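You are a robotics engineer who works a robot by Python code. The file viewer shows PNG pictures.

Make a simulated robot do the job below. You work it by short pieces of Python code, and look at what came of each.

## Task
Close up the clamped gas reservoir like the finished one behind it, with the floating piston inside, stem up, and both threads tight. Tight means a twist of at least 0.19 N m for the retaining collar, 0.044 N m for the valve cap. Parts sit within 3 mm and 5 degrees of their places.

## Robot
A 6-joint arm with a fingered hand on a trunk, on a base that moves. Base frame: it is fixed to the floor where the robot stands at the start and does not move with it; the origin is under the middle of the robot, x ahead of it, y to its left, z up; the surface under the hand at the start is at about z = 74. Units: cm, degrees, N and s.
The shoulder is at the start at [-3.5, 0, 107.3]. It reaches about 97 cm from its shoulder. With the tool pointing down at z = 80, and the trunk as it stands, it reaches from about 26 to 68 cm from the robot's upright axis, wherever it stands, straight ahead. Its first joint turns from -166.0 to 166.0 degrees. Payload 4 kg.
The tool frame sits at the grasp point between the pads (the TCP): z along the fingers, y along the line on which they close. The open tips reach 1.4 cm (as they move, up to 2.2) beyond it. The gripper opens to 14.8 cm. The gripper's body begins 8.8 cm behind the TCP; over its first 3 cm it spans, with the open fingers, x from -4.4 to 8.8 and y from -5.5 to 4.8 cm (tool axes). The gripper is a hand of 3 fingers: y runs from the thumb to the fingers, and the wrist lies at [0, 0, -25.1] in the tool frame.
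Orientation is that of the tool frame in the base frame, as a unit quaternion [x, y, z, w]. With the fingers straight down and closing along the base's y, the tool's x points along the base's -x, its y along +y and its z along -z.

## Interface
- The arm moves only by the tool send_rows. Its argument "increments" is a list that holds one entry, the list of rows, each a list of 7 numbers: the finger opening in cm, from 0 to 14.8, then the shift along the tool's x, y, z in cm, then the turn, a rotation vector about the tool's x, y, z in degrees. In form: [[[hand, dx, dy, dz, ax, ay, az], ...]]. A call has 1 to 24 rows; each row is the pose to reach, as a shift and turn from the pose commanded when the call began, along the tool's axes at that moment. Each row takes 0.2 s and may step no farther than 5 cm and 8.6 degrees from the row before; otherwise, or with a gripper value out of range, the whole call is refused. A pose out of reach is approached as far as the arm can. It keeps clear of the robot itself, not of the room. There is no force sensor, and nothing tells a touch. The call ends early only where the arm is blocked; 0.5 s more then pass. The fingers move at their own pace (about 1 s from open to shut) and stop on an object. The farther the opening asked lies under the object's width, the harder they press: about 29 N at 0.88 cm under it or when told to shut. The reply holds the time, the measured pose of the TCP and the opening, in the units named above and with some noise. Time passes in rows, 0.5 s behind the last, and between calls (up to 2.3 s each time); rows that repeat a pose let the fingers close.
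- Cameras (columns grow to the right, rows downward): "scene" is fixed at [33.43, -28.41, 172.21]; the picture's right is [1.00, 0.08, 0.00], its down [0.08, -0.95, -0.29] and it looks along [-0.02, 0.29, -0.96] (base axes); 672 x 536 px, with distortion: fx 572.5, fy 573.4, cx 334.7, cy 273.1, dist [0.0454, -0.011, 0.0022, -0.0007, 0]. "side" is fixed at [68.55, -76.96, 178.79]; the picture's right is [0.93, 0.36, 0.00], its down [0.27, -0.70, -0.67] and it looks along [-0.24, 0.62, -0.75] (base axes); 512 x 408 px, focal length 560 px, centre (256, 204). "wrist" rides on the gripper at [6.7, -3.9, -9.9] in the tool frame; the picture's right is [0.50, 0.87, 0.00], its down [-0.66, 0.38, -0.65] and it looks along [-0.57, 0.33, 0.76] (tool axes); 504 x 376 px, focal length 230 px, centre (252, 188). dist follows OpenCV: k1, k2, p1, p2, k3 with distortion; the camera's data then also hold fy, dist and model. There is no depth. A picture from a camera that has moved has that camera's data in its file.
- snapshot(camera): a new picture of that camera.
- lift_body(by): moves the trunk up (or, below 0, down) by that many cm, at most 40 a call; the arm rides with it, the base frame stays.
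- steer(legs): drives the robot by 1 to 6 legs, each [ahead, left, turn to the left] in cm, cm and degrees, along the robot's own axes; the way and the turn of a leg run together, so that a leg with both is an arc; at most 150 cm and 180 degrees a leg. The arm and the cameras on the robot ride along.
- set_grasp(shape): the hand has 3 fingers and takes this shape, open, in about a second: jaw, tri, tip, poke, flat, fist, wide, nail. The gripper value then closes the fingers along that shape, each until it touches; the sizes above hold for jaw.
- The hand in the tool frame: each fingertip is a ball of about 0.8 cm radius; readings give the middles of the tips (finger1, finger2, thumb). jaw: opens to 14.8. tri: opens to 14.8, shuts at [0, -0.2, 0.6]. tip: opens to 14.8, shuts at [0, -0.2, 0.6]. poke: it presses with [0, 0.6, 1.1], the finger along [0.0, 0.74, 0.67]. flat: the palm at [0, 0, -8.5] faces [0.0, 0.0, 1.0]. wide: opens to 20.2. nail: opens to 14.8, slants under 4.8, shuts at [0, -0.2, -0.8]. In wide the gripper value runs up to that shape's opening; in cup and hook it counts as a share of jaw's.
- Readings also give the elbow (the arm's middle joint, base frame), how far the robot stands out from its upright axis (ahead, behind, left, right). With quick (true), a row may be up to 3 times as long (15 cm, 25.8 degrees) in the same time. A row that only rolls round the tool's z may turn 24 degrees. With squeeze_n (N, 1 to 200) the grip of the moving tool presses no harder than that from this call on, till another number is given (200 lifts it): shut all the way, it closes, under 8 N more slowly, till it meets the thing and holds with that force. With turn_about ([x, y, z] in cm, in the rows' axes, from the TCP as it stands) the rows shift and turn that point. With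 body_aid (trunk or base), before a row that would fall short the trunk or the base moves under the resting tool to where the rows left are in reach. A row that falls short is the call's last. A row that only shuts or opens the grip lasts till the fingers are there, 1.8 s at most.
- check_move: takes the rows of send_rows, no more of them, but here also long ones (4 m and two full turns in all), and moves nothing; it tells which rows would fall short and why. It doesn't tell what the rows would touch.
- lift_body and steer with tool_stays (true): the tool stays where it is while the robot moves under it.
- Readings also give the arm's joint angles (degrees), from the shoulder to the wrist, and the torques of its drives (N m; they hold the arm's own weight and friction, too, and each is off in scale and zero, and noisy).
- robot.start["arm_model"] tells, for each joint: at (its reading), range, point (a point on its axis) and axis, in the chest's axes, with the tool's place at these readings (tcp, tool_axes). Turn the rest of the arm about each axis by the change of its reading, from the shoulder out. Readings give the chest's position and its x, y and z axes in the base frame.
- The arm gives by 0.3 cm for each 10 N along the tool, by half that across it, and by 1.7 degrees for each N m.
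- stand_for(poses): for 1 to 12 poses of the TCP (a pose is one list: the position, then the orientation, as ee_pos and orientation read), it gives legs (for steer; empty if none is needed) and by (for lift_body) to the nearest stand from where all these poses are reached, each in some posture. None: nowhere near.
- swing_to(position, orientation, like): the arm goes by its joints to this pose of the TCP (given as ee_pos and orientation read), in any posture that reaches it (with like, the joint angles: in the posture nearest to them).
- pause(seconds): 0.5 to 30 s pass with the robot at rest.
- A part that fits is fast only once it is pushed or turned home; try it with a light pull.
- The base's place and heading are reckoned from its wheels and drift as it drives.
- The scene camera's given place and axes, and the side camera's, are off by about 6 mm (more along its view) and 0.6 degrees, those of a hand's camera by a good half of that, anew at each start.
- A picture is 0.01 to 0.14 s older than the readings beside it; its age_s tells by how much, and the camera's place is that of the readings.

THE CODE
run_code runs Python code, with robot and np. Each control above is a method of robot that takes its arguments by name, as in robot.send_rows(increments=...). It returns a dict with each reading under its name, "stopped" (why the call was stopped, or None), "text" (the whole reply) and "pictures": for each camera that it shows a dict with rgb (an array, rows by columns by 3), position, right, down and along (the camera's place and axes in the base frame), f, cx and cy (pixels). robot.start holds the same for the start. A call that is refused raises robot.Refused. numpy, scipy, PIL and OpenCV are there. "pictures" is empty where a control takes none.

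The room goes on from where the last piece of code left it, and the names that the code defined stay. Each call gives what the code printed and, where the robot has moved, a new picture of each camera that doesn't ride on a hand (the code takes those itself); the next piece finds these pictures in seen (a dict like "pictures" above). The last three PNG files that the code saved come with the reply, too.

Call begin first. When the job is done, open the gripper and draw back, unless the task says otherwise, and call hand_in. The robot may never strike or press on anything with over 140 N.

Request:
begin()

```text
The code runs in /workdir/runs/start0.
time: 0.0
ee_pos: [29.92, 24.2, 104.5]
orientation: [0.0, 1.0, 0.0, 0.0]
grip_width: 14.84
shape: jaw
fingertips: [[7.12, 4.03, 0.61], [-7.08, 4.08, 0.62], [-0.02, -8.21, 0.57]]
joint angles: [-39.8, 1.1, 0.0, 111.4, -7.2, 60.2, -47.0]
joint torques: [-0.82, -11.99, -0.61, -7.12, -0.01, 0.07, -0.08]
elbow: [6.46, 2.81, 143.67]
trunk travel left (down, up): [-22.5, 9.2]
robot x, y, heading: [0.08, -0.07, 0.1]
stands out: [38.2, 30.2, 35.1, 26.0]
chest position: [-6.42, 0.03, 107.76]
chest axes: [[0.9857, 0.0, -0.1686], [0.0, 1.0, 0.0], [0.1686, 0.0, 0.9857]]
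at 0 s; pictures: scene, side
```

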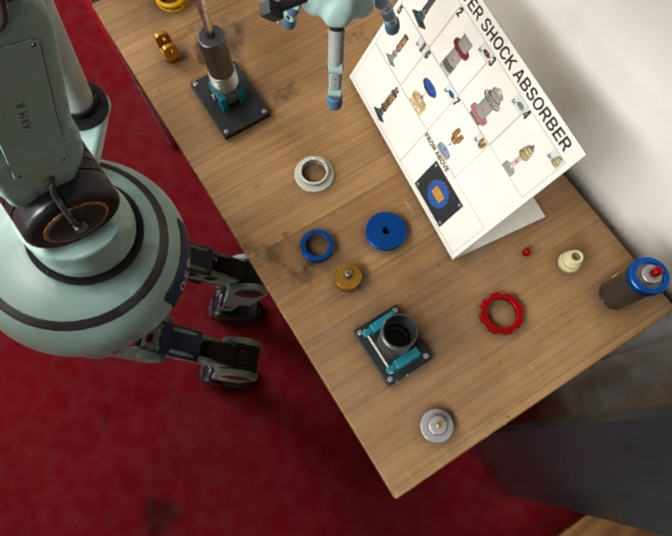

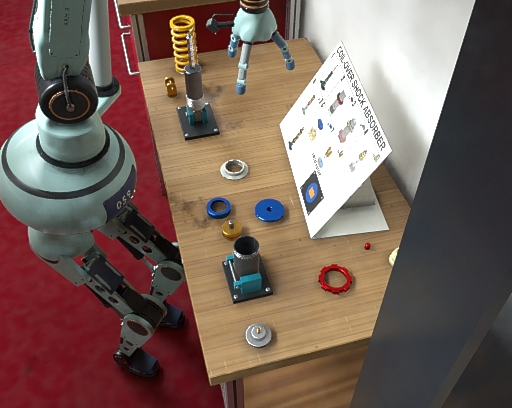

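```python
import numpy as np, cv2
from PIL import Image
print(robot.start.keys())
for k,v in robot.start.items():
    if k not in('pictures','text'): print(k,v)
for c,p in robot.start['pictures'].items():
    print(c,{k:v for k,v in p.items() if k!='rgb'})
def crop(p,x0,y0,x1,y1,s,name):
    im=p['rgb'] if isinstance(p,dict) else p
    Image.fromarray(im[y0:y1,x0:x1]).resize((int((x1-x0)*s),int((y1-y0)*s)),Image.BICUBIC).save(name)
P=robot.start['pictures']
crop(P['scene'],280,140,672,460,3,'a.png')
crop(P['side'],180,140,420,370,4,'b.png')
w=robot.snapshot(camera='wrist')
print(w.keys()); print({k:v for k,v in w['pictures']['wrist'].items() if k!='rgb'})
crop(w['pictures']['wrist'],0,0,504,376,2,'c.png')
```

```text
dict_keys(['stopped', 'text', 'time', 'ee_pos', 'orientation', 'grip_width', 'shape', 'fingertips', 'joint angles', 'joint torques', 'elbow', 'trunk travel left (down, up)', 'robot x, y, heading', 'stands out', 'chest position', 'chest axes', 'pictures', 'arm_model'])
stopped None
time 0.0
ee_pos [29.92, 24.2, 104.5]
orientation [0.0, 1.0, 0.0, 0.0]
grip_width 14.84
shape jaw
fingertips [[7.12, 4.03, 0.61], [-7.08, 4.08, 0.62], [-0.02, -8.21, 0.57]]
joint angles [-39.8, 1.1, 0.0, 111.4, -7.2, 60.2, -47.0]
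joint torques [-0.82, -11.99, -0.61, -7.12, -0.01, 0.07, -0.08]
elbow [6.46, 2.81, 143.67]
trunk travel left (down, up) [-22.5, 9.2]
robot x, y, heading [0.08, -0.07, 0.1]
stands out [38.2, 30.2, 35.1, 26.0]
chest position [-6.42, 0.03, 107.76]
chest axes [[0.9857, 0.0, -0.1686], [0.0, 1.0, 0.0], [0.1686, 0.0, 0.9857]]
arm_model {'at': [-39.79, 1.15, 0.0, 111.35, -7.15, 60.21, -47.05], 'range': [[-164.0, 164.0], [-84.0, 118.0], [0.0, 0.0], [2.0, 147.0], [-164.0, 164.0], [-115.0, 115.0], [-172.0, 172.0]], 'point': [[3.0, 0.0, -16.75], [3.0, 0.0, 0.0], [3.17, 0.14, 11.23], [6.5, 2.91, 37.36], [15.47, 10.38, 36.64], [32.15, 24.28, 27.65], [33.33, 24.28, 20.75]], 'axis': [[0.0, 0.0, -1.0], [-0.64, 0.7684, 0.0], [0.0, 0.0, 0.0], [-0.64, 0.7684, 0.0], [0.7099, 0.5913, -0.3826], [-0.6716, 0.7319, -0.115], [0.1687, -0.0001, -0.9857]], 'slides': [False, False, False, False, False, False, False], 'tcp': [36.38, 24.28, 2.94], 'tool_axes': [[-0.9857, 0.0, -0.1687], [0.0, 1.0, -0.0001], [0.1687, -0.0001, -0.9857]]}
scene {'position': array([ 33.43, -28.41, 172.21]), 'right': array([0.9967, 0.0813, 0.    ]), 'down': array([ 0.0777, -0.9527, -0.2937]), 'along': array([-0.0239,  0.2927, -0.9559]), 'f': 572.5, 'cx': 334.7, 'cy': 273.1, 'fy': 573.4, 'dist': array([ 0.0454, -0.011 ,  0.0022, -0.0007,  0.    ]), 'model': 'radial', 'age_s': 0.038}
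wrist {'position': array([ 23.28,  20.39, 114.52]), 'right': array([-5.005e-01,  8.657e-01, -4.000e-04]), 'down': array([0.6544, 0.3787, 0.6545]), 'along': array([ 0.5667,  0.3274, -0.7561]), 'f': 230.3, 'cx': 252.0, 'cy': 188.0, 'age_s': 0.02}
side {'position': array([ 68.55, -76.96, 178.79]), 'right': array([0.9338, 0.3578, 0.    ]), 'down': array([ 0.2667, -0.696 , -0.6667]), 'along': array([-0.2386,  0.6225, -0.7454]), 'f': 560.5, 'cx': 256.0, 'cy': 204.0, 'age_s': 0.039}
dict_keys(['stopped', 'text', 'taken', 'pictures'])
{'position': array([ 23.28,  20.39, 114.52]), 'right': array([-5.005e-01,  8.657e-01, -4.000e-04]), 'down': array([0.6544, 0.3787, 0.6545]), 'along': array([ 0.5667,  0.3274, -0.7561]), 'f': 230.3, 'cx': 252.0, 'cy': 188.0, 'age_s': 0.02}
at 0 s; pictures: a.png, b.png, c.png
```

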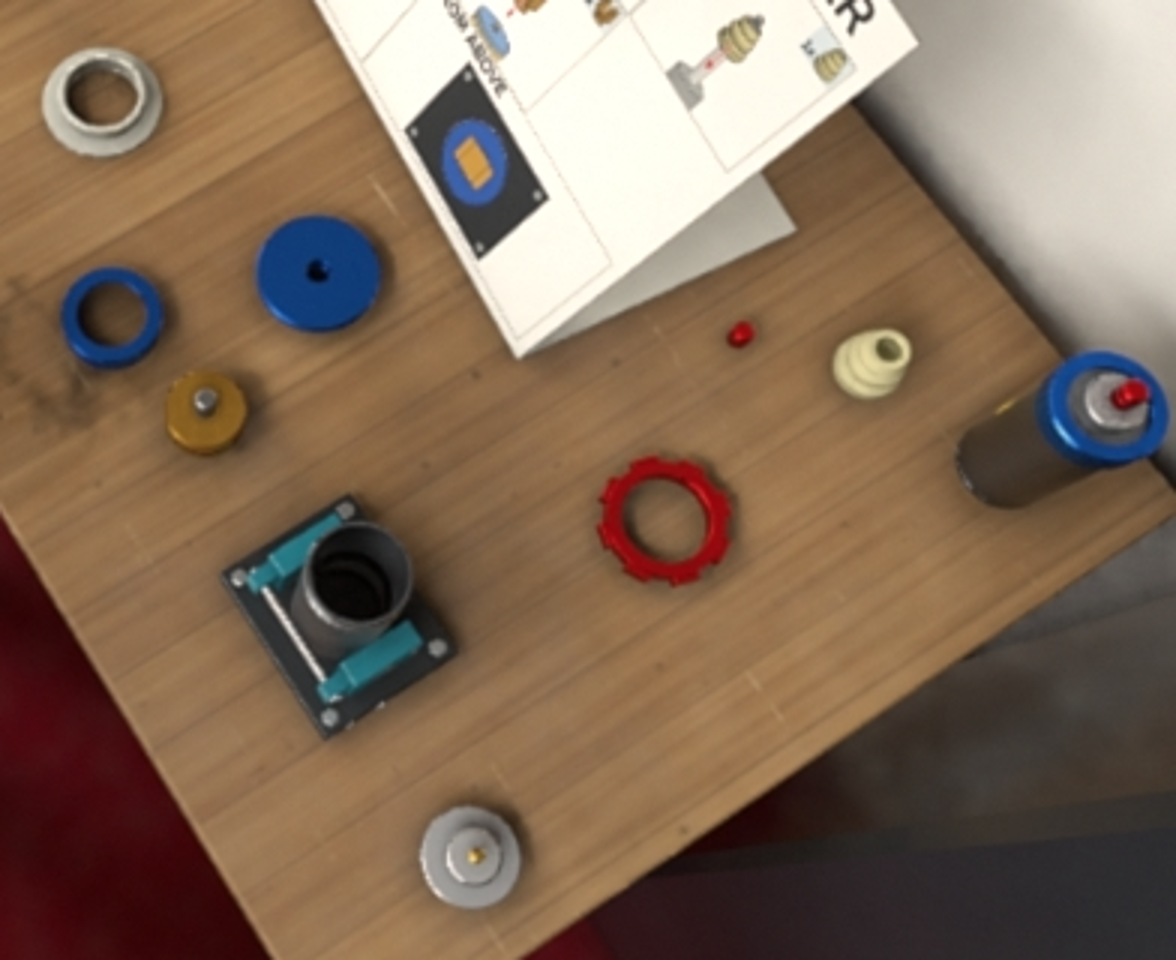

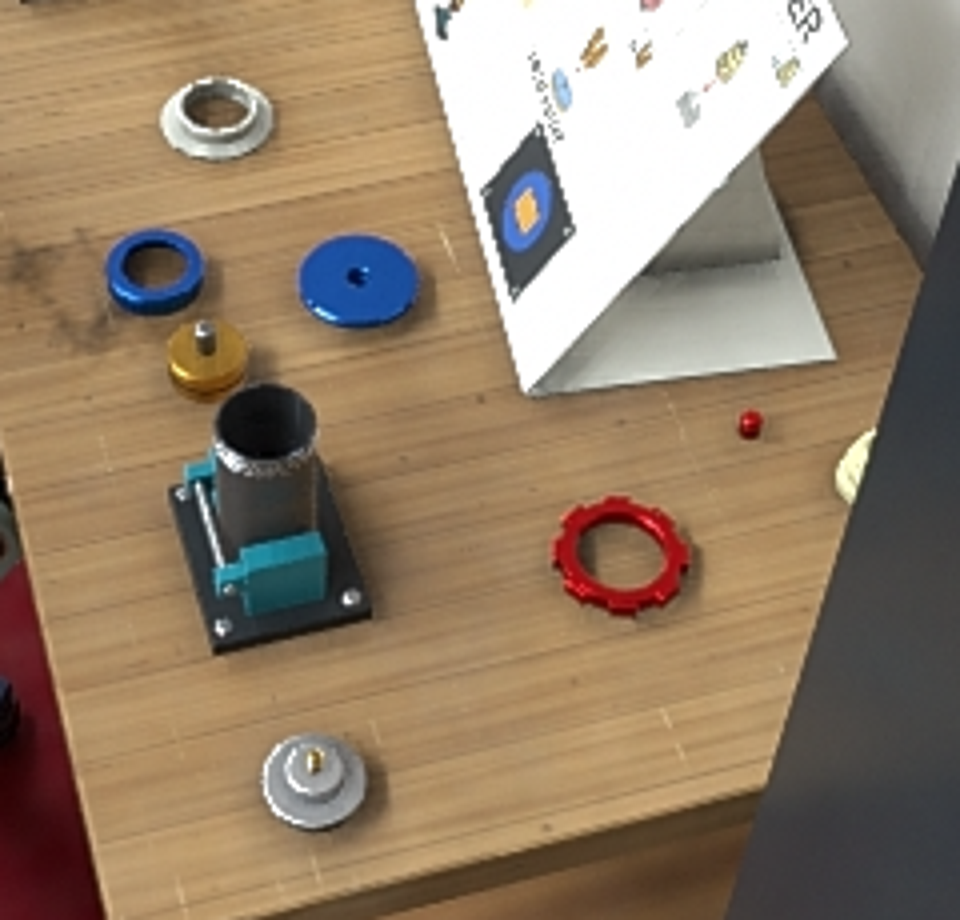

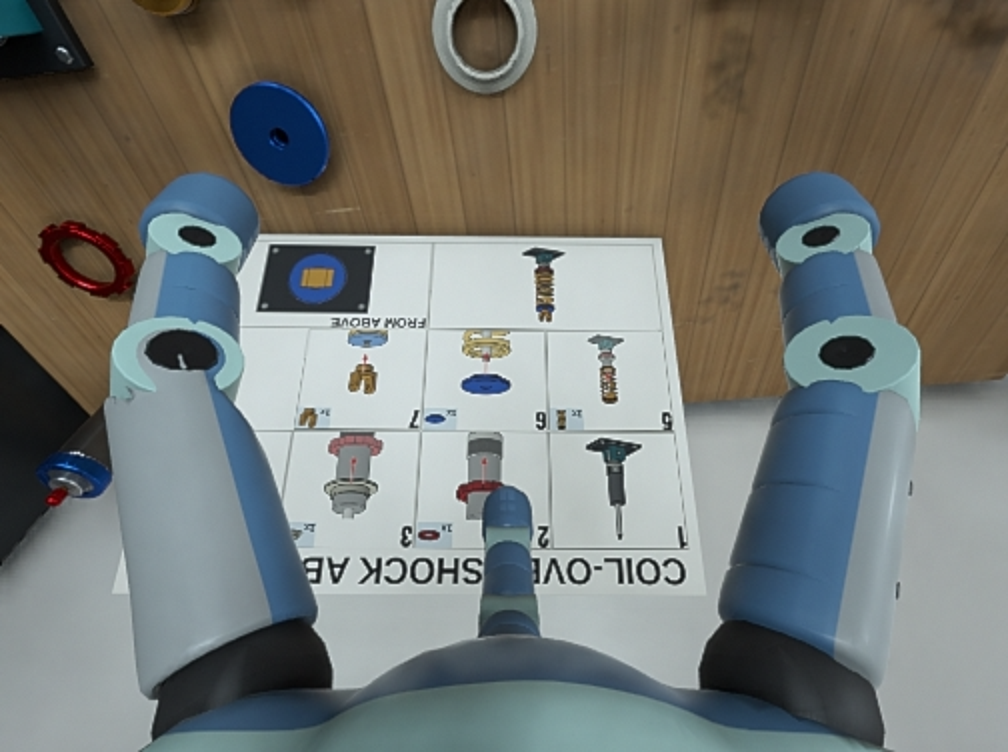

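```python
from scipy.spatial.transform import Rotation as Rot
def ray(p,u,v):
    if 'dist' in p:
        K=np.array([[p['f'],0,p['cx']],[0,p['fy'],p['cy']],[0,0,1]])
        x,y=cv2.undistortPoints(np.array([[[u,v]]],float),K,np.array(p['dist']))[0,0]
    else:
        x,y=(u-p['cx'])/p['f'],(v-p['cy'])/p['f']
    d=p['along']+x*p['right']+y*p['down']
    return np.array(p['position'],float),d/np.linalg.norm(d)
def proj(p,X):
    X=np.atleast_2d(X)-p['position']
    c=np.stack([X@p['right'],X@p['down'],X@p['along']],1)
    if 'dist' in p:
        K=np.array([[p['f'],0,p['cx']],[0,p['fy'],p['cy']],[0,0,1]])
        return cv2.projectPoints(c,np.zeros(3),np.zeros(3),K,np.array(p['dist']))[0][:,0]
    return np.stack([p['cx']+p['f']*c[:,0]/c[:,2],p['cy']+p['f']*c[:,1]/c[:,2]],1)
def onz(p,u,v,z):
    o,d=ray(p,u,v); return o+d*(z-o[2])/d[2]
def tri(*obs):
    A=np.zeros((3,3));b=np.zeros(3);R=[]
    for p,u,v in obs:
        o,d=ray(p,u,v);M=np.eye(3)-np.outer(d,d);A+=M;b+=M@o;R.append((o,M))
    X=np.linalg.solve(A,b)
    return X,[round(float(np.linalg.norm(M@(X-o))),2) for o,M in R]
np.set_printoptions(precision=2,suppress=True,linewidth=150)
S,D=P['scene'],P['side']
def a(u,v): return (S,280+u/3,140+v/3)
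def b(u,v): return (D,180+u/4,140+v/4)
for n,A,B in [('tube top',(358,572),(266,424)),('piston stem',(205,400),(205,328)),('collar top',(112,314),(155,263)),('valve',(476,856),(315,754)),('redcap',(741,331),(750,420)),('redring',(665,520),(621,552)),('bluedisc',(318,271),(358,275)),('screw',(329,718),(222,626)),('screw2',(437,647),(351,596))]:
    print(n,tri(a(*A),b(*B)))
for n,uv in [('corner',(395,497)),('edge',(260,280)),('edge',(90,0)),('corner2',(672,305)),('finished base',(615,293)),('card',(453,258))]:
    print(n,onz(S,*uv,74))
print(robot.start['text'])
crop(S,580,230,672,330,9,'a.png')
crop(S,290,215,440,395,6,'b.png')
crop(D,195,185,295,355,7,'c.png')
```

```text
tube top (array([ 41.49, -10.63,  85.81]), [0.49, 0.49])
piston stem (array([33.09,  0.4 , 77.69]), [0.43, 0.43])
collar top (array([27.15,  6.23, 74.9 ]), [0.38, 0.38])
valve (array([ 49.17, -23.59,  77.89]), [0.48, 0.48])
redcap (array([64.61,  8.15, 74.41]), [0.67, 0.67])
redring (array([60.04, -3.84, 74.65]), [0.59, 0.59])
bluedisc (array([39.28,  9.92, 74.9 ]), [0.47, 0.47])
screw (array([ 41.26, -16.79,  75.32]), [0.51, 0.51])
screw2 (array([ 47.1 , -12.36,  75.19]), [0.56, 0.56])
corner [ 43.56 -34.59  74.  ]
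edge [17.78 -0.7  74.  ]
edge [-24.21  56.42  74.  ]
corner2 [90.01  0.73 74.  ]
finished base [80.43  2.08 74.  ]
card [52.05  6.25 74.  ]
time: 0.0
ee_pos: [29.92, 24.2, 104.5]
orientation: [0.0, 1.0, 0.0, 0.0]
grip_width: 14.84
shape: jaw
fingertips: [[7.12, 4.03, 0.61], [-7.08, 4.08, 0.62], [-0.02, -8.21, 0.57]]
joint angles: [-39.8, 1.1, 0.0, 111.4, -7.2, 60.2, -47.0]
joint torques: [-0.82, -11.99, -0.61, -7.12, -0.01, 0.07, -0.08]
elbow: [6.46, 2.81, 143.67]
trunk travel left (down, up): [-22.5, 9.2]
robot x, y, heading: [0.08, -0.07, 0.1]
stands out: [38.2, 30.2, 35.1, 26.0]
chest position: [-6.42, 0.03, 107.76]
chest axes: [[0.9857, 0.0, -0.1686], [0.0, 1.0, 0.0], [0.1686, 0.0, 0.9857]]
at 0 s; pictures: a.png, b.png, c.png
```

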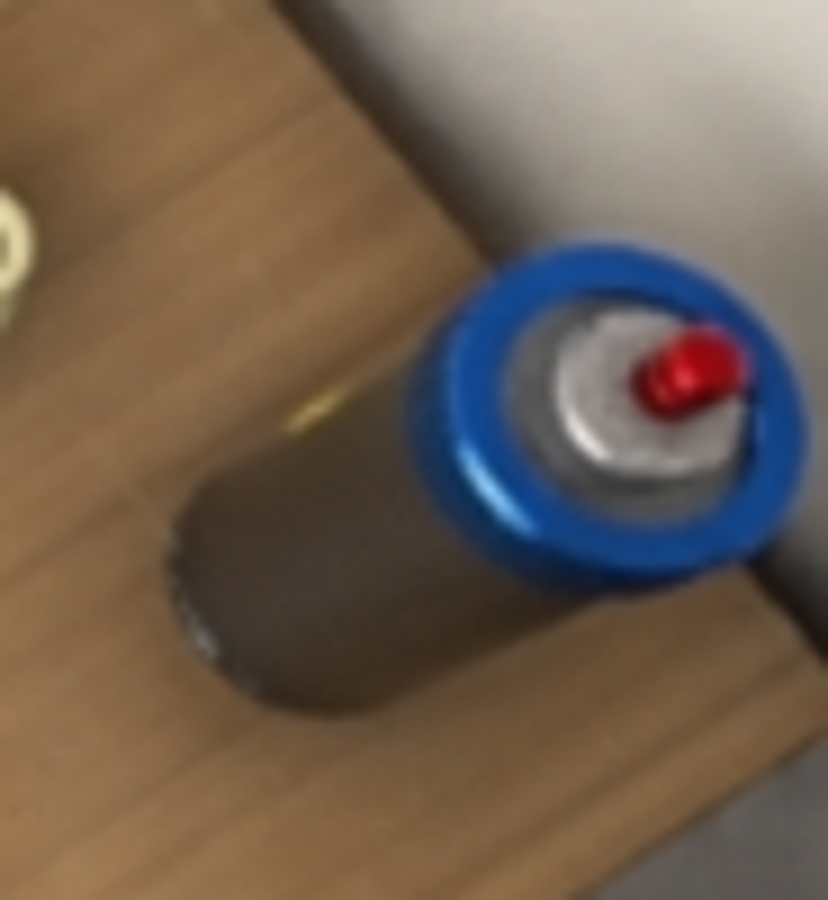

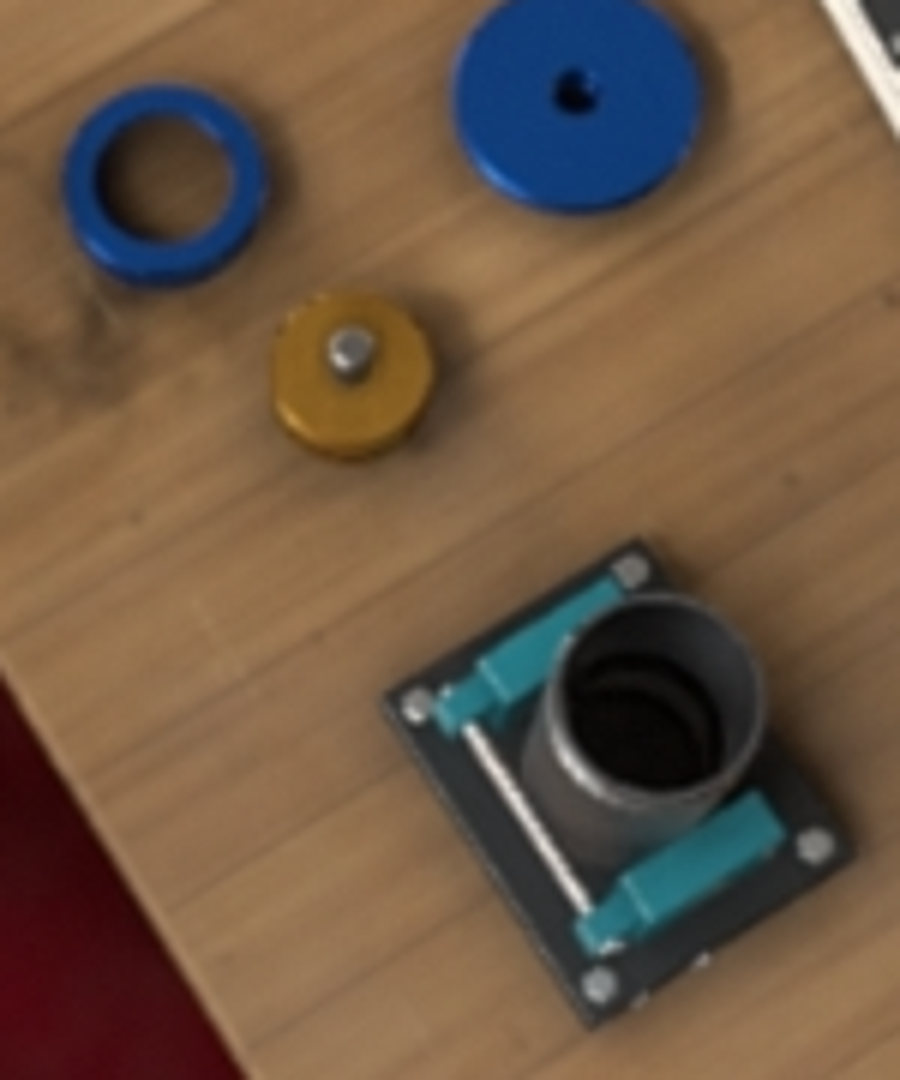

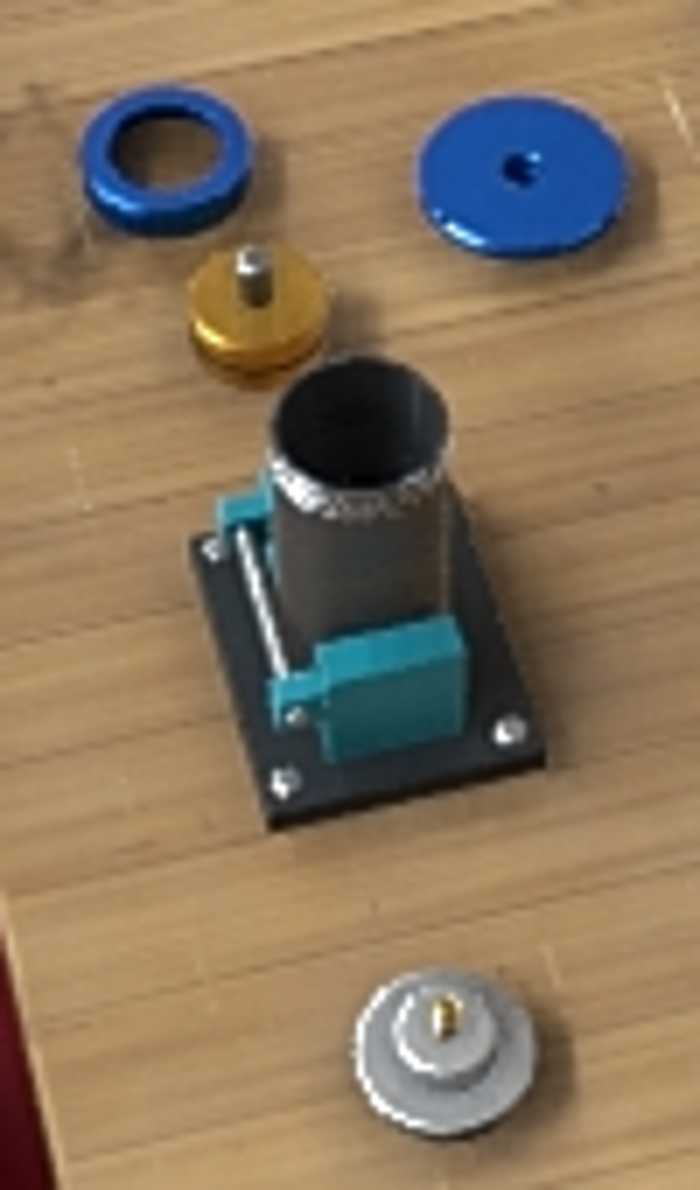

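```python
print('card top',tri((S,584,153),(D,391,150)), 'card bottom',tri((S,453,258),(D,311,237)),'card foot',tri((S,545,217),(D,388,229)),'far bottom',tri((S,350,77),(D,280,126)))
R0=Rot.from_quat([0,1,0,0])
def RZ(psi): return Rot.from_euler('z',psi,degrees=True)*R0
class St: pass
st=St(); st.p=np.array(robot.start['ee_pos'],float); st.R=R0; st.g=14.8; st.last=robot.start
def psi_of(R):
    m=(R*R0.inv()).as_matrix(); return np.degrees(np.arctan2(m[1,0],m[0,0]))
def tilt_of(R):
    z=R.as_matrix()[:,2]; return np.degrees(np.array([z[0],z[1]]))
def rep(r,tag=''):
    R=Rot.from_quat(r['orientation'])
    print(tag,'t',r['time'],'pos',r['ee_pos'],'err',np.array(r['ee_pos'])-st.p,'psi %.1f'%psi_of(R),'rerr',np.degrees((R*st.R.inv()).as_rotvec()),'g',r['grip_width'],'STOP '+str(r['stopped']) if r['stopped'] else '')
def send(poses,quiet=False,**kw):
    # poses: list of (g,p,R) absolute
    r=None
    for i in range(0,len(poses),24):
        ch=poses[i:i+24]; rows=[]
        for g,p,R in ch:
            d=st.R.inv().apply(np.array(p)-st.p); rv=np.degrees((st.R.inv()*R).as_rotvec())
            rows.append([float(g),*map(float,d),*map(float,rv)])
        r=robot.send_rows(increments=[rows],**kw)
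        st.g,st.p,st.R=ch[-1][0],np.array(ch[-1][1],float),ch[-1][2]; st.last=r
        if r['stopped']:
            print('STOPPED',r['text']); raise RuntimeError('stopped')
    if not quiet: rep(r)
    return r
def path(p=None,R=None,g=None,v=3.0,w=8.0,frm=None):
    g0,p0,Ra=frm if frm else (st.g,st.p,st.R)
    p=p0 if p is None else np.array(p,float); R=Ra if R is None else R; g=g0 if g is None else g
    rv=(Ra.inv()*R).as_rotvec()
    n=int(max(1,np.ceil(np.linalg.norm(p-p0)/v),np.ceil(np.degrees(np.linalg.norm(rv))/w)))
    return [(g,p0+(p-p0)*k/n,Ra*Rot.from_rotvec(rv*k/n)) for k in range(1,n+1)]
def move(p=None,psi=None,g=None,v=3.0,w=8.0,R=None,hold=1,quiet=False,**kw):
    if psi is not None: R=RZ(psi)
    ps=path(p,R,g,v,w)
    return send(ps+[ps[-1]]*hold,quiet=quiet,**kw)
def chk(p,R):
    d=st.R.inv().apply(np.array(p)-st.p); rv=np.degrees((st.R.inv()*R).as_rotvec())
    return robot.check_move(increments=[[[st.g,*map(float,d),*map(float,rv)]]])['text']
W={}
def snap(name,s=2,save=True):
    p=robot.snapshot(camera='wrist')['pictures']['wrist']
    p=dict(p); p['ee']=np.array(st.last['ee_pos']); p['q']=st.last['orientation']; p['cp']=st.p.copy(); p['cR']=st.R; p['g']=st.last['grip_width']; p['tips']=st.last['fingertips']
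    W[name]=p
    if save: crop(p,0,0,504,376,s,name+'.png')
    return p
move([28,5,104.5]); snap('w1')
r=move([36,-6,101],psi=-30); snap('w2'); print(r['text'])
```

```text
card top (array([ 64.36,  13.44, 100.08]), [0.64, 0.64]) card bottom (array([51.49,  5.69, 74.32]), [0.63, 0.63]) card foot (array([68.08, 15.02, 74.07]), [0.69, 0.69]) far bottom (array([30.3 , 43.63, 72.13]), [0.5, 0.5])
 t 1.9 pos [27.78, 5.02, 104.5] err [-0.22  0.02  0.  ] psi 0.0 rerr [0.11 0.   0.  ] g 14.84 
 t 3.5 pos [36.03, -5.87, 100.89] err [ 0.03  0.13 -0.11] psi -30.1 rerr [-0.27  0.31 -0.13] g 14.84 
time: 3.5
ee_pos: [36.03, -5.87, 100.89]
orientation: [0.26, 0.966, -0.003, -0.002]
grip_width: 14.84
shape: jaw
fingertips: [[7.12, 4.03, 0.61], [-7.08, 4.08, 0.62], [-0.02, -8.21, 0.57]]
joint angles: [9.3, 0.1, 0.0, 116.8, 1.8, 53.7, -70.1]
joint torques: [-0.02, -12.32, -0.75, -6.44, -0.11, 0.0, -0.05]
elbow: [6.48, -0.51, 143.66]
joints allow a turn about the tool's z of: [240.0, -100.0]
trunk travel left (down, up): [-22.5, 9.2]
robot x, y, heading: [0.08, -0.07, 0.1]
stands out: [45.2, 30.3, 35.2, 26.0]
chest position: [-6.45, 0.05, 107.76]
chest axes: [[0.9857, 0.0, -0.1684], [0.0, 1.0, -0.0001], [0.1684, 0.0001, 0.9857]]
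at 3 s; pictures: scene, side, w1.png, w2.png
```

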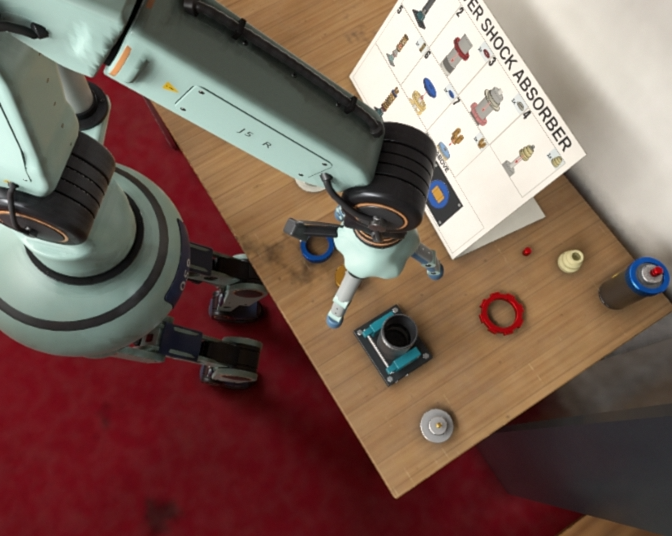

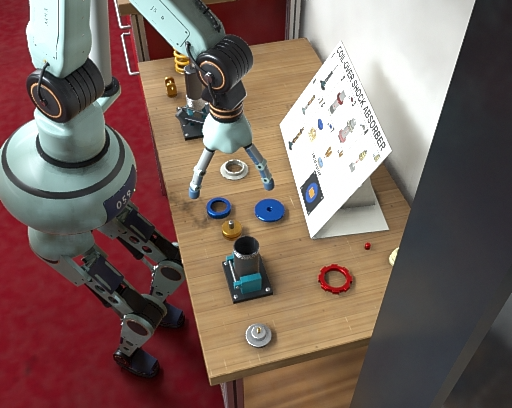

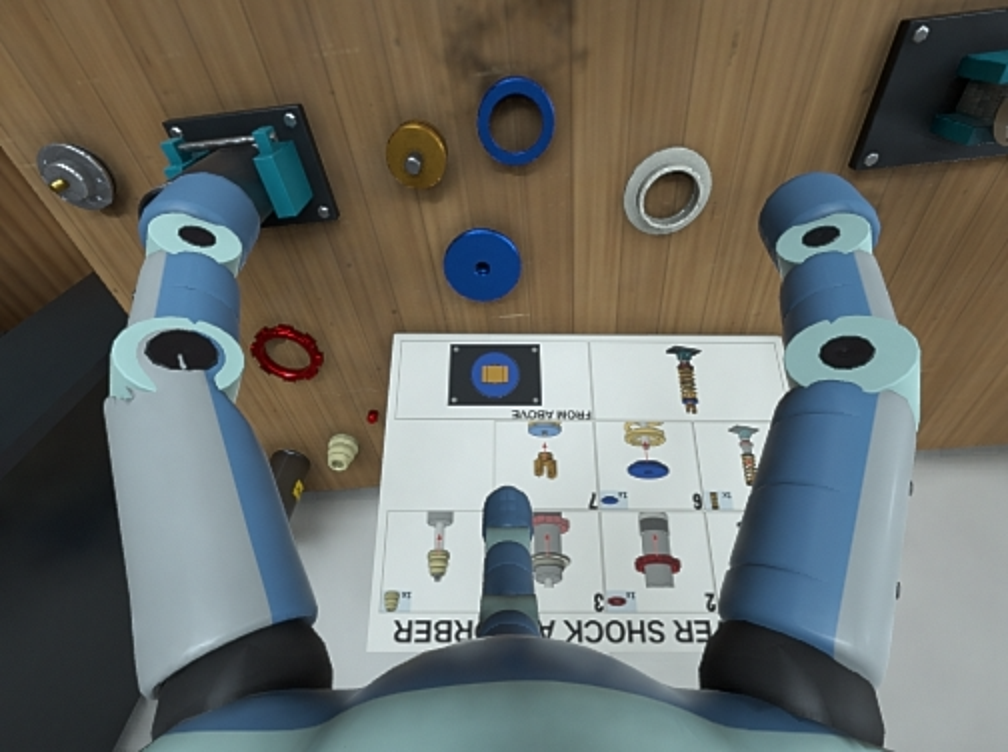

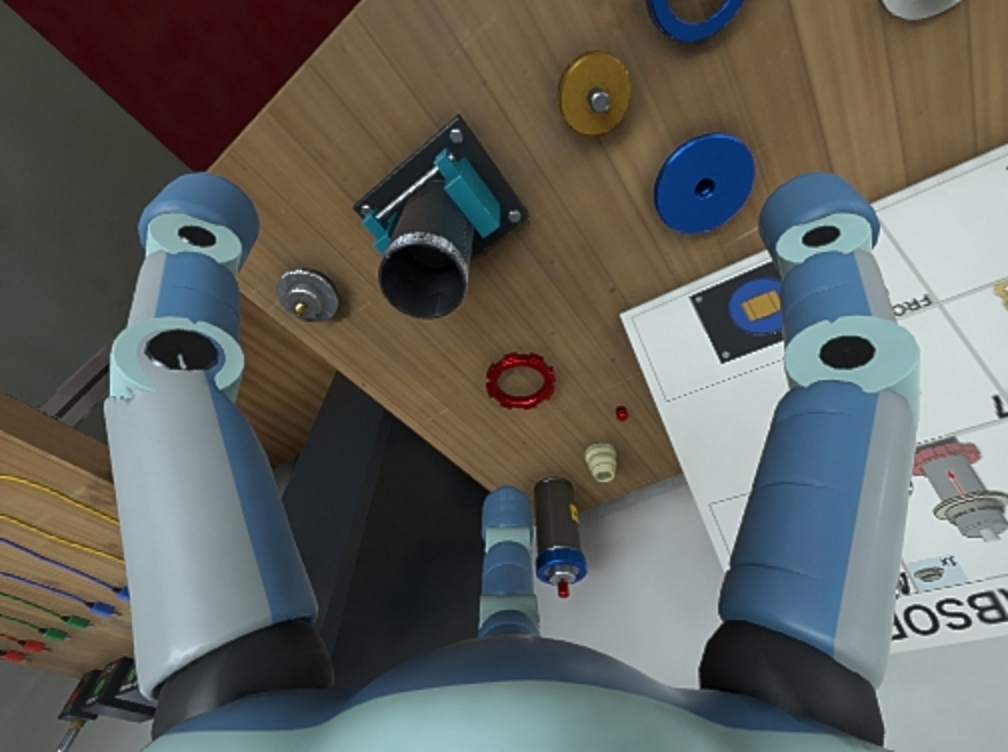

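```python
move([41.5,-10.6,101],psi=-30,quiet=True)
move([41.5,-10.6,91],psi=40,hold=3); snap('t40',save=False)
for psi in (-20,-80,-140,-200,-260):
    move(psi=psi,w=15,hold=3); snap('t%d'%psi,save=False)
def mosaic(names,name,box=(0,0,504,376),s=1,cols=3):
    x0,y0,x1,y1=box; ims=[]
    for n in names:
        im=W[n]['rgb'] if isinstance(n,str) else n
        ims.append(np.array(Image.fromarray(im[y0:y1,x0:x1]).resize((int((x1-x0)*s),int((y1-y0)*s)),Image.BICUBIC)))
    while len(ims)%cols: ims.append(ims[0]*0)
    Image.fromarray(np.vstack([np.hstack(ims[i:i+cols]) for i in range(0,len(ims),cols)])).save(name)
TN=['t40','t-20','t-80','t-140','t-200','t-260']
mosaic(TN,'a.png')
mosaic(TN,'b.png',(190,70,320,200),4)
for n in TN: print(n,W[n]['position'],W[n]['along'],W[n]['ee'])
print(st.last['text'])
```

```text
t 7.1 pos [41.52, -10.57, 90.98] err [ 0.02  0.03 -0.02] psi 40.1 rerr [-0.03 -0.25  0.13] g 14.84 
 t 8.8 pos [41.5, -10.56, 90.99] err [ 0.    0.04 -0.01] psi -20.0 rerr [-0.23  0.04 -0.04] g 14.84 
 t 10.3 pos [41.5, -10.55, 90.99] err [ 0.    0.05 -0.01] psi -80.2 rerr [-0.1   0.24 -0.18] g 14.84 
 t 11.8 pos [41.52, -10.54, 90.98] err [ 0.02  0.06 -0.02] psi -140.2 rerr [-0.07 -0.15 -0.23] g 14.84 
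 t 13.5 pos [41.52, -10.55, 90.97] err [ 0.02  0.05 -0.03] psi 159.7 rerr [ 0.    0.   -0.28] g 14.84 
 t 15.2 pos [41.52, -10.55, 90.98] err [ 0.02  0.05 -0.02] psi 100.0 rerr [ 0.16  0.01 -0.02] g 14.84 
t40 [ 38.85 -17.83 100.99] [ 0.23  0.61 -0.76] [ 41.52 -10.57  90.98]
t-20 [ 33.9  -11.73 100.9 ] [ 0.64  0.11 -0.76] [ 41.5  -10.56  90.99]
t-80 [ 36.44  -4.56 100.88] [ 0.42 -0.5  -0.76] [ 41.5  -10.55  90.99]
t-140 [ 44.21  -3.24 100.93] [-0.22 -0.61 -0.76] [ 41.52 -10.54  90.98]
t-200 [ 49.21  -9.16 100.9 ] [-0.65 -0.11 -0.76] [ 41.52 -10.55  90.97]
t-260 [ 46.61 -16.47 101.01] [-0.42  0.5  -0.76] [ 41.52 -10.55  90.98]
time: 15.2
ee_pos: [41.52, -10.55, 90.98]
orientation: [0.766, -0.643, -0.001, -0.001]
grip_width: 14.84
shape: jaw
fingertips: [[7.12, 4.03, 0.61], [-7.08, 4.08, 0.62], [-0.02, -8.21, 0.57]]
joint angles: [13.9, 17.1, 0.0, 111.2, 3.7, 42.3, 153.6]
joint torques: [0.69, -16.69, -0.78, -5.99, -0.03, 0.05, -0.13]
elbow: [16.42, -3.45, 139.03]
joints allow a turn about the tool's z of: [20.0, -320.0]
trunk travel left (down, up): [-22.5, 9.2]
robot x, y, heading: [0.08, -0.07, 0.1]
stands out: [50.6, 30.2, 35.1, 26.0]
chest position: [-6.42, 0.03, 107.76]
chest axes: [[0.9857, 0.0, -0.1686], [0.0, 1.0, 0.0], [0.1686, 0.0, 0.9857]]
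at 15 s; pictures: scene, side, a.png, b.png
```

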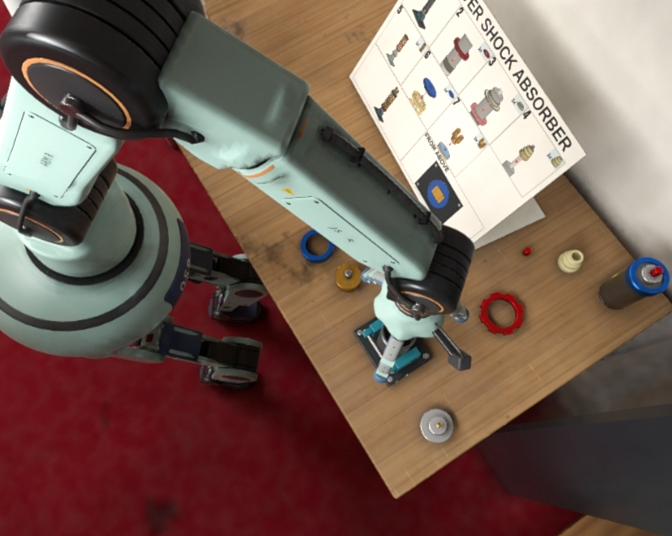

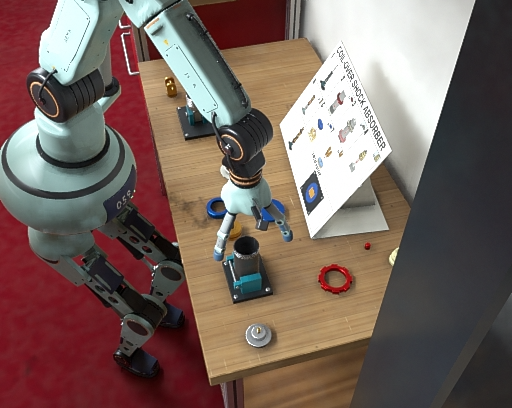

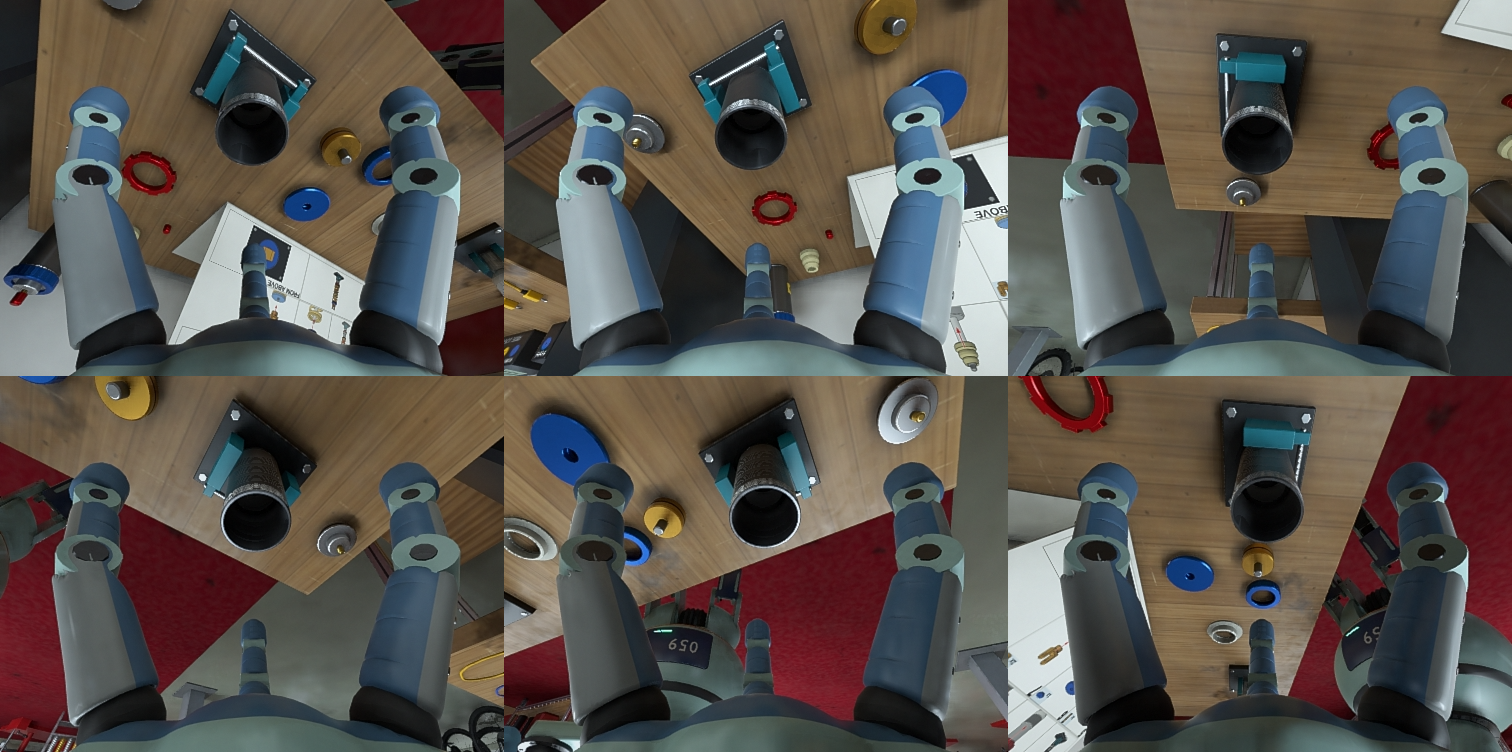

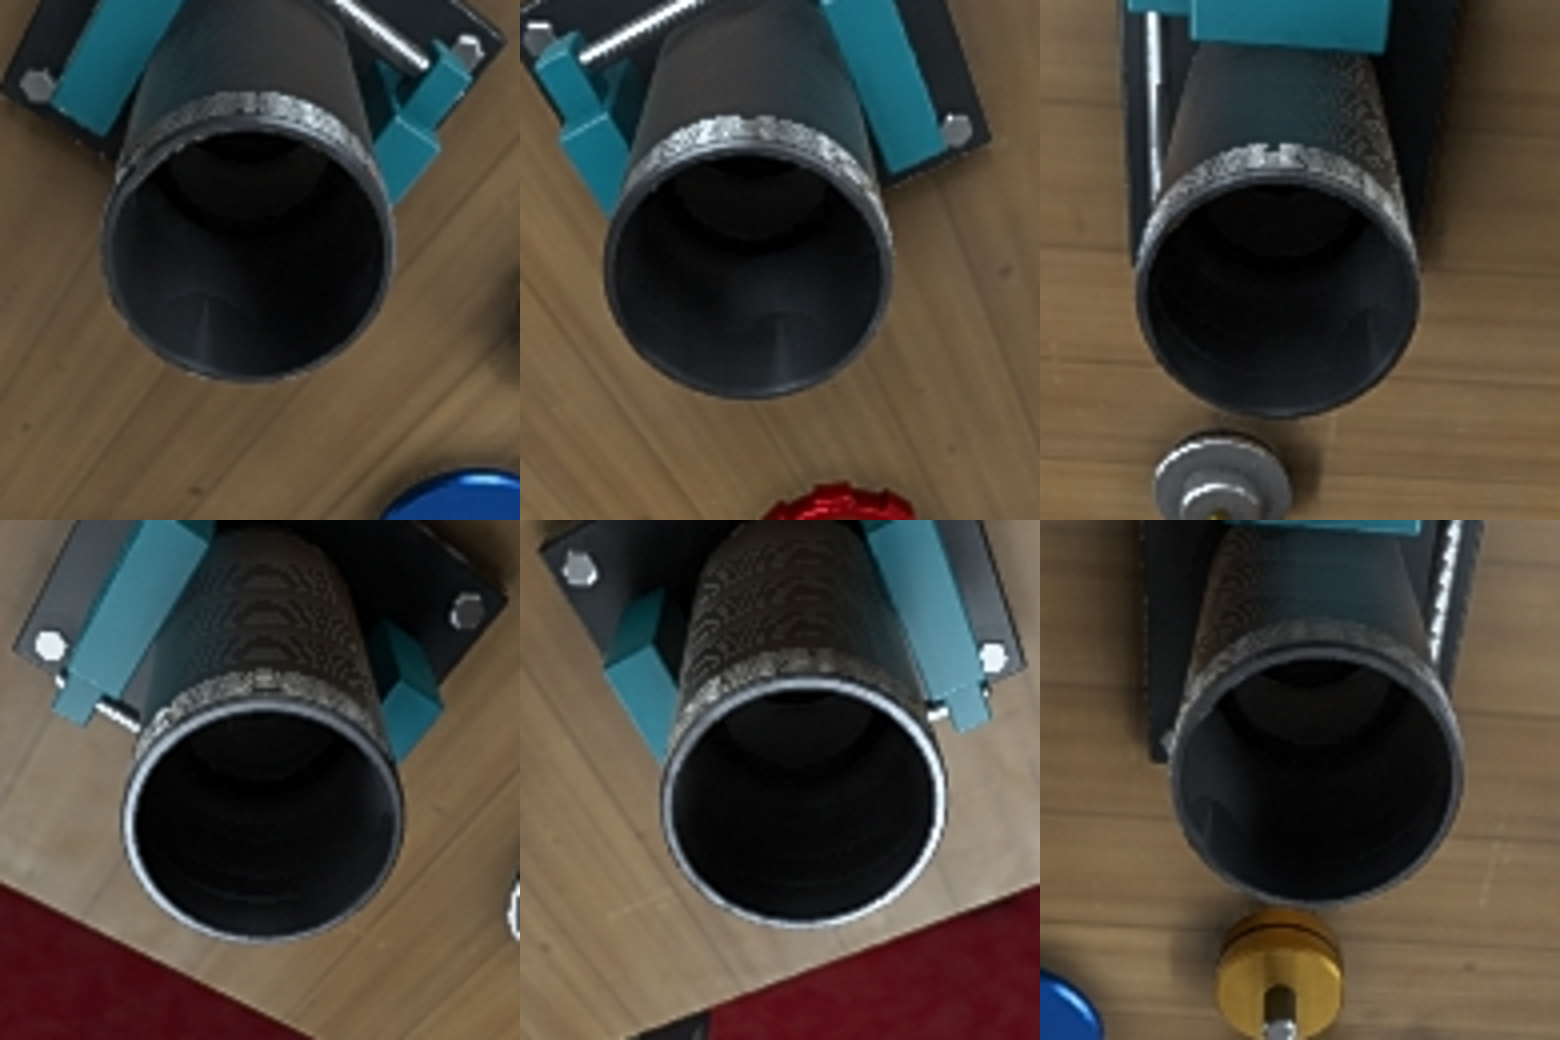

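```python
print(robot.snapshot(camera='wrist')['text'])
move([33.1,0.4,91],psi=-200,w=15,quiet=True)
move([33.1,0.4,84],g=9,hold=3); snap('p-200',save=False)
for psi in (-140,-80,-20,40):
    move(psi=psi,w=15,hold=3); snap('p%d'%psi,save=False)
PN=['p-200','p-140','p-80','p-20','p40']
mosaic(PN,'a.png')
mosaic(PN,'b.png',(190,60,320,190),4)
print(st.last['fingertips'])
```

```text
taken
Traceback (most recent call last):
  File "code5", line 3, in <module>
    move([33.1,0.4,91],psi=-200,w=15,quiet=True)
    ~~~~^^^^^^^^^^^^^^^^^^^^^^^^^^^^^^^^^^^^^^^^
  File "code3", line 37, in move
    return send(ps+[ps[-1]]*hold,quiet=quiet,**kw)
  File "code3", line 22, in send
    r=robot.send_rows(increments=[rows],**kw)
Refused: row 1 steps farther than a row can; nothing moved
at 15 s; pictures: scene, side
```

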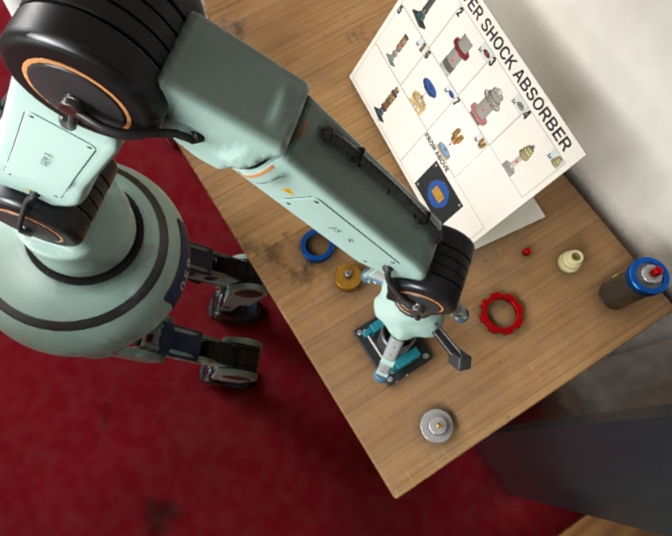

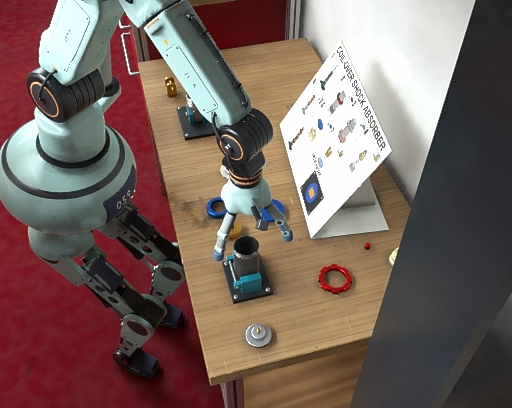

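```python
move([33.1,0.4,91],psi=-200,g=9,quiet=True)
move([33.1,0.4,84],g=9,hold=3); snap('p-200',save=False)
for psi in (-140,-80,-20,40):
    move(psi=psi,w=15,hold=3); snap('p%d'%psi,save=False)
PN=['p-200','p-140','p-80','p-20','p40']
mosaic(PN,'a.png')
mosaic(PN,'b.png',(190,60,320,190),4)
print(st.last['fingertips'])
```

```text
t 18.6 pos [33.17, 0.41, 84.05] err [0.07 0.01 0.05] psi 159.9 rerr [ 0.11 -0.02 -0.15] g 8.97 
 t 20.3 pos [33.17, 0.41, 84.06] err [0.07 0.01 0.06] psi -139.9 rerr [ 0.08 -0.22  0.13] g 8.97 
 t 22.0 pos [33.16, 0.43, 84.06] err [0.06 0.03 0.06] psi -80.0 rerr [ 0.25 -0.06 -0.02] g 8.97 
 t 23.5 pos [33.17, 0.43, 84.06] err [0.07 0.03 0.06] psi -19.9 rerr [-0.13 -0.09  0.08] g 8.97 
 t 25.2 pos [33.06, 0.49, 83.96] err [-0.04  0.09 -0.04] psi 40.0 rerr [ 0.15 -0.07 -0.01] g 8.97 
[[4.55, 2.63, 0.6], [-4.58, 2.64, 0.54], [0.0, -5.36, 0.66]]
at 25 s; pictures: scene, side, a.png, b.png
```

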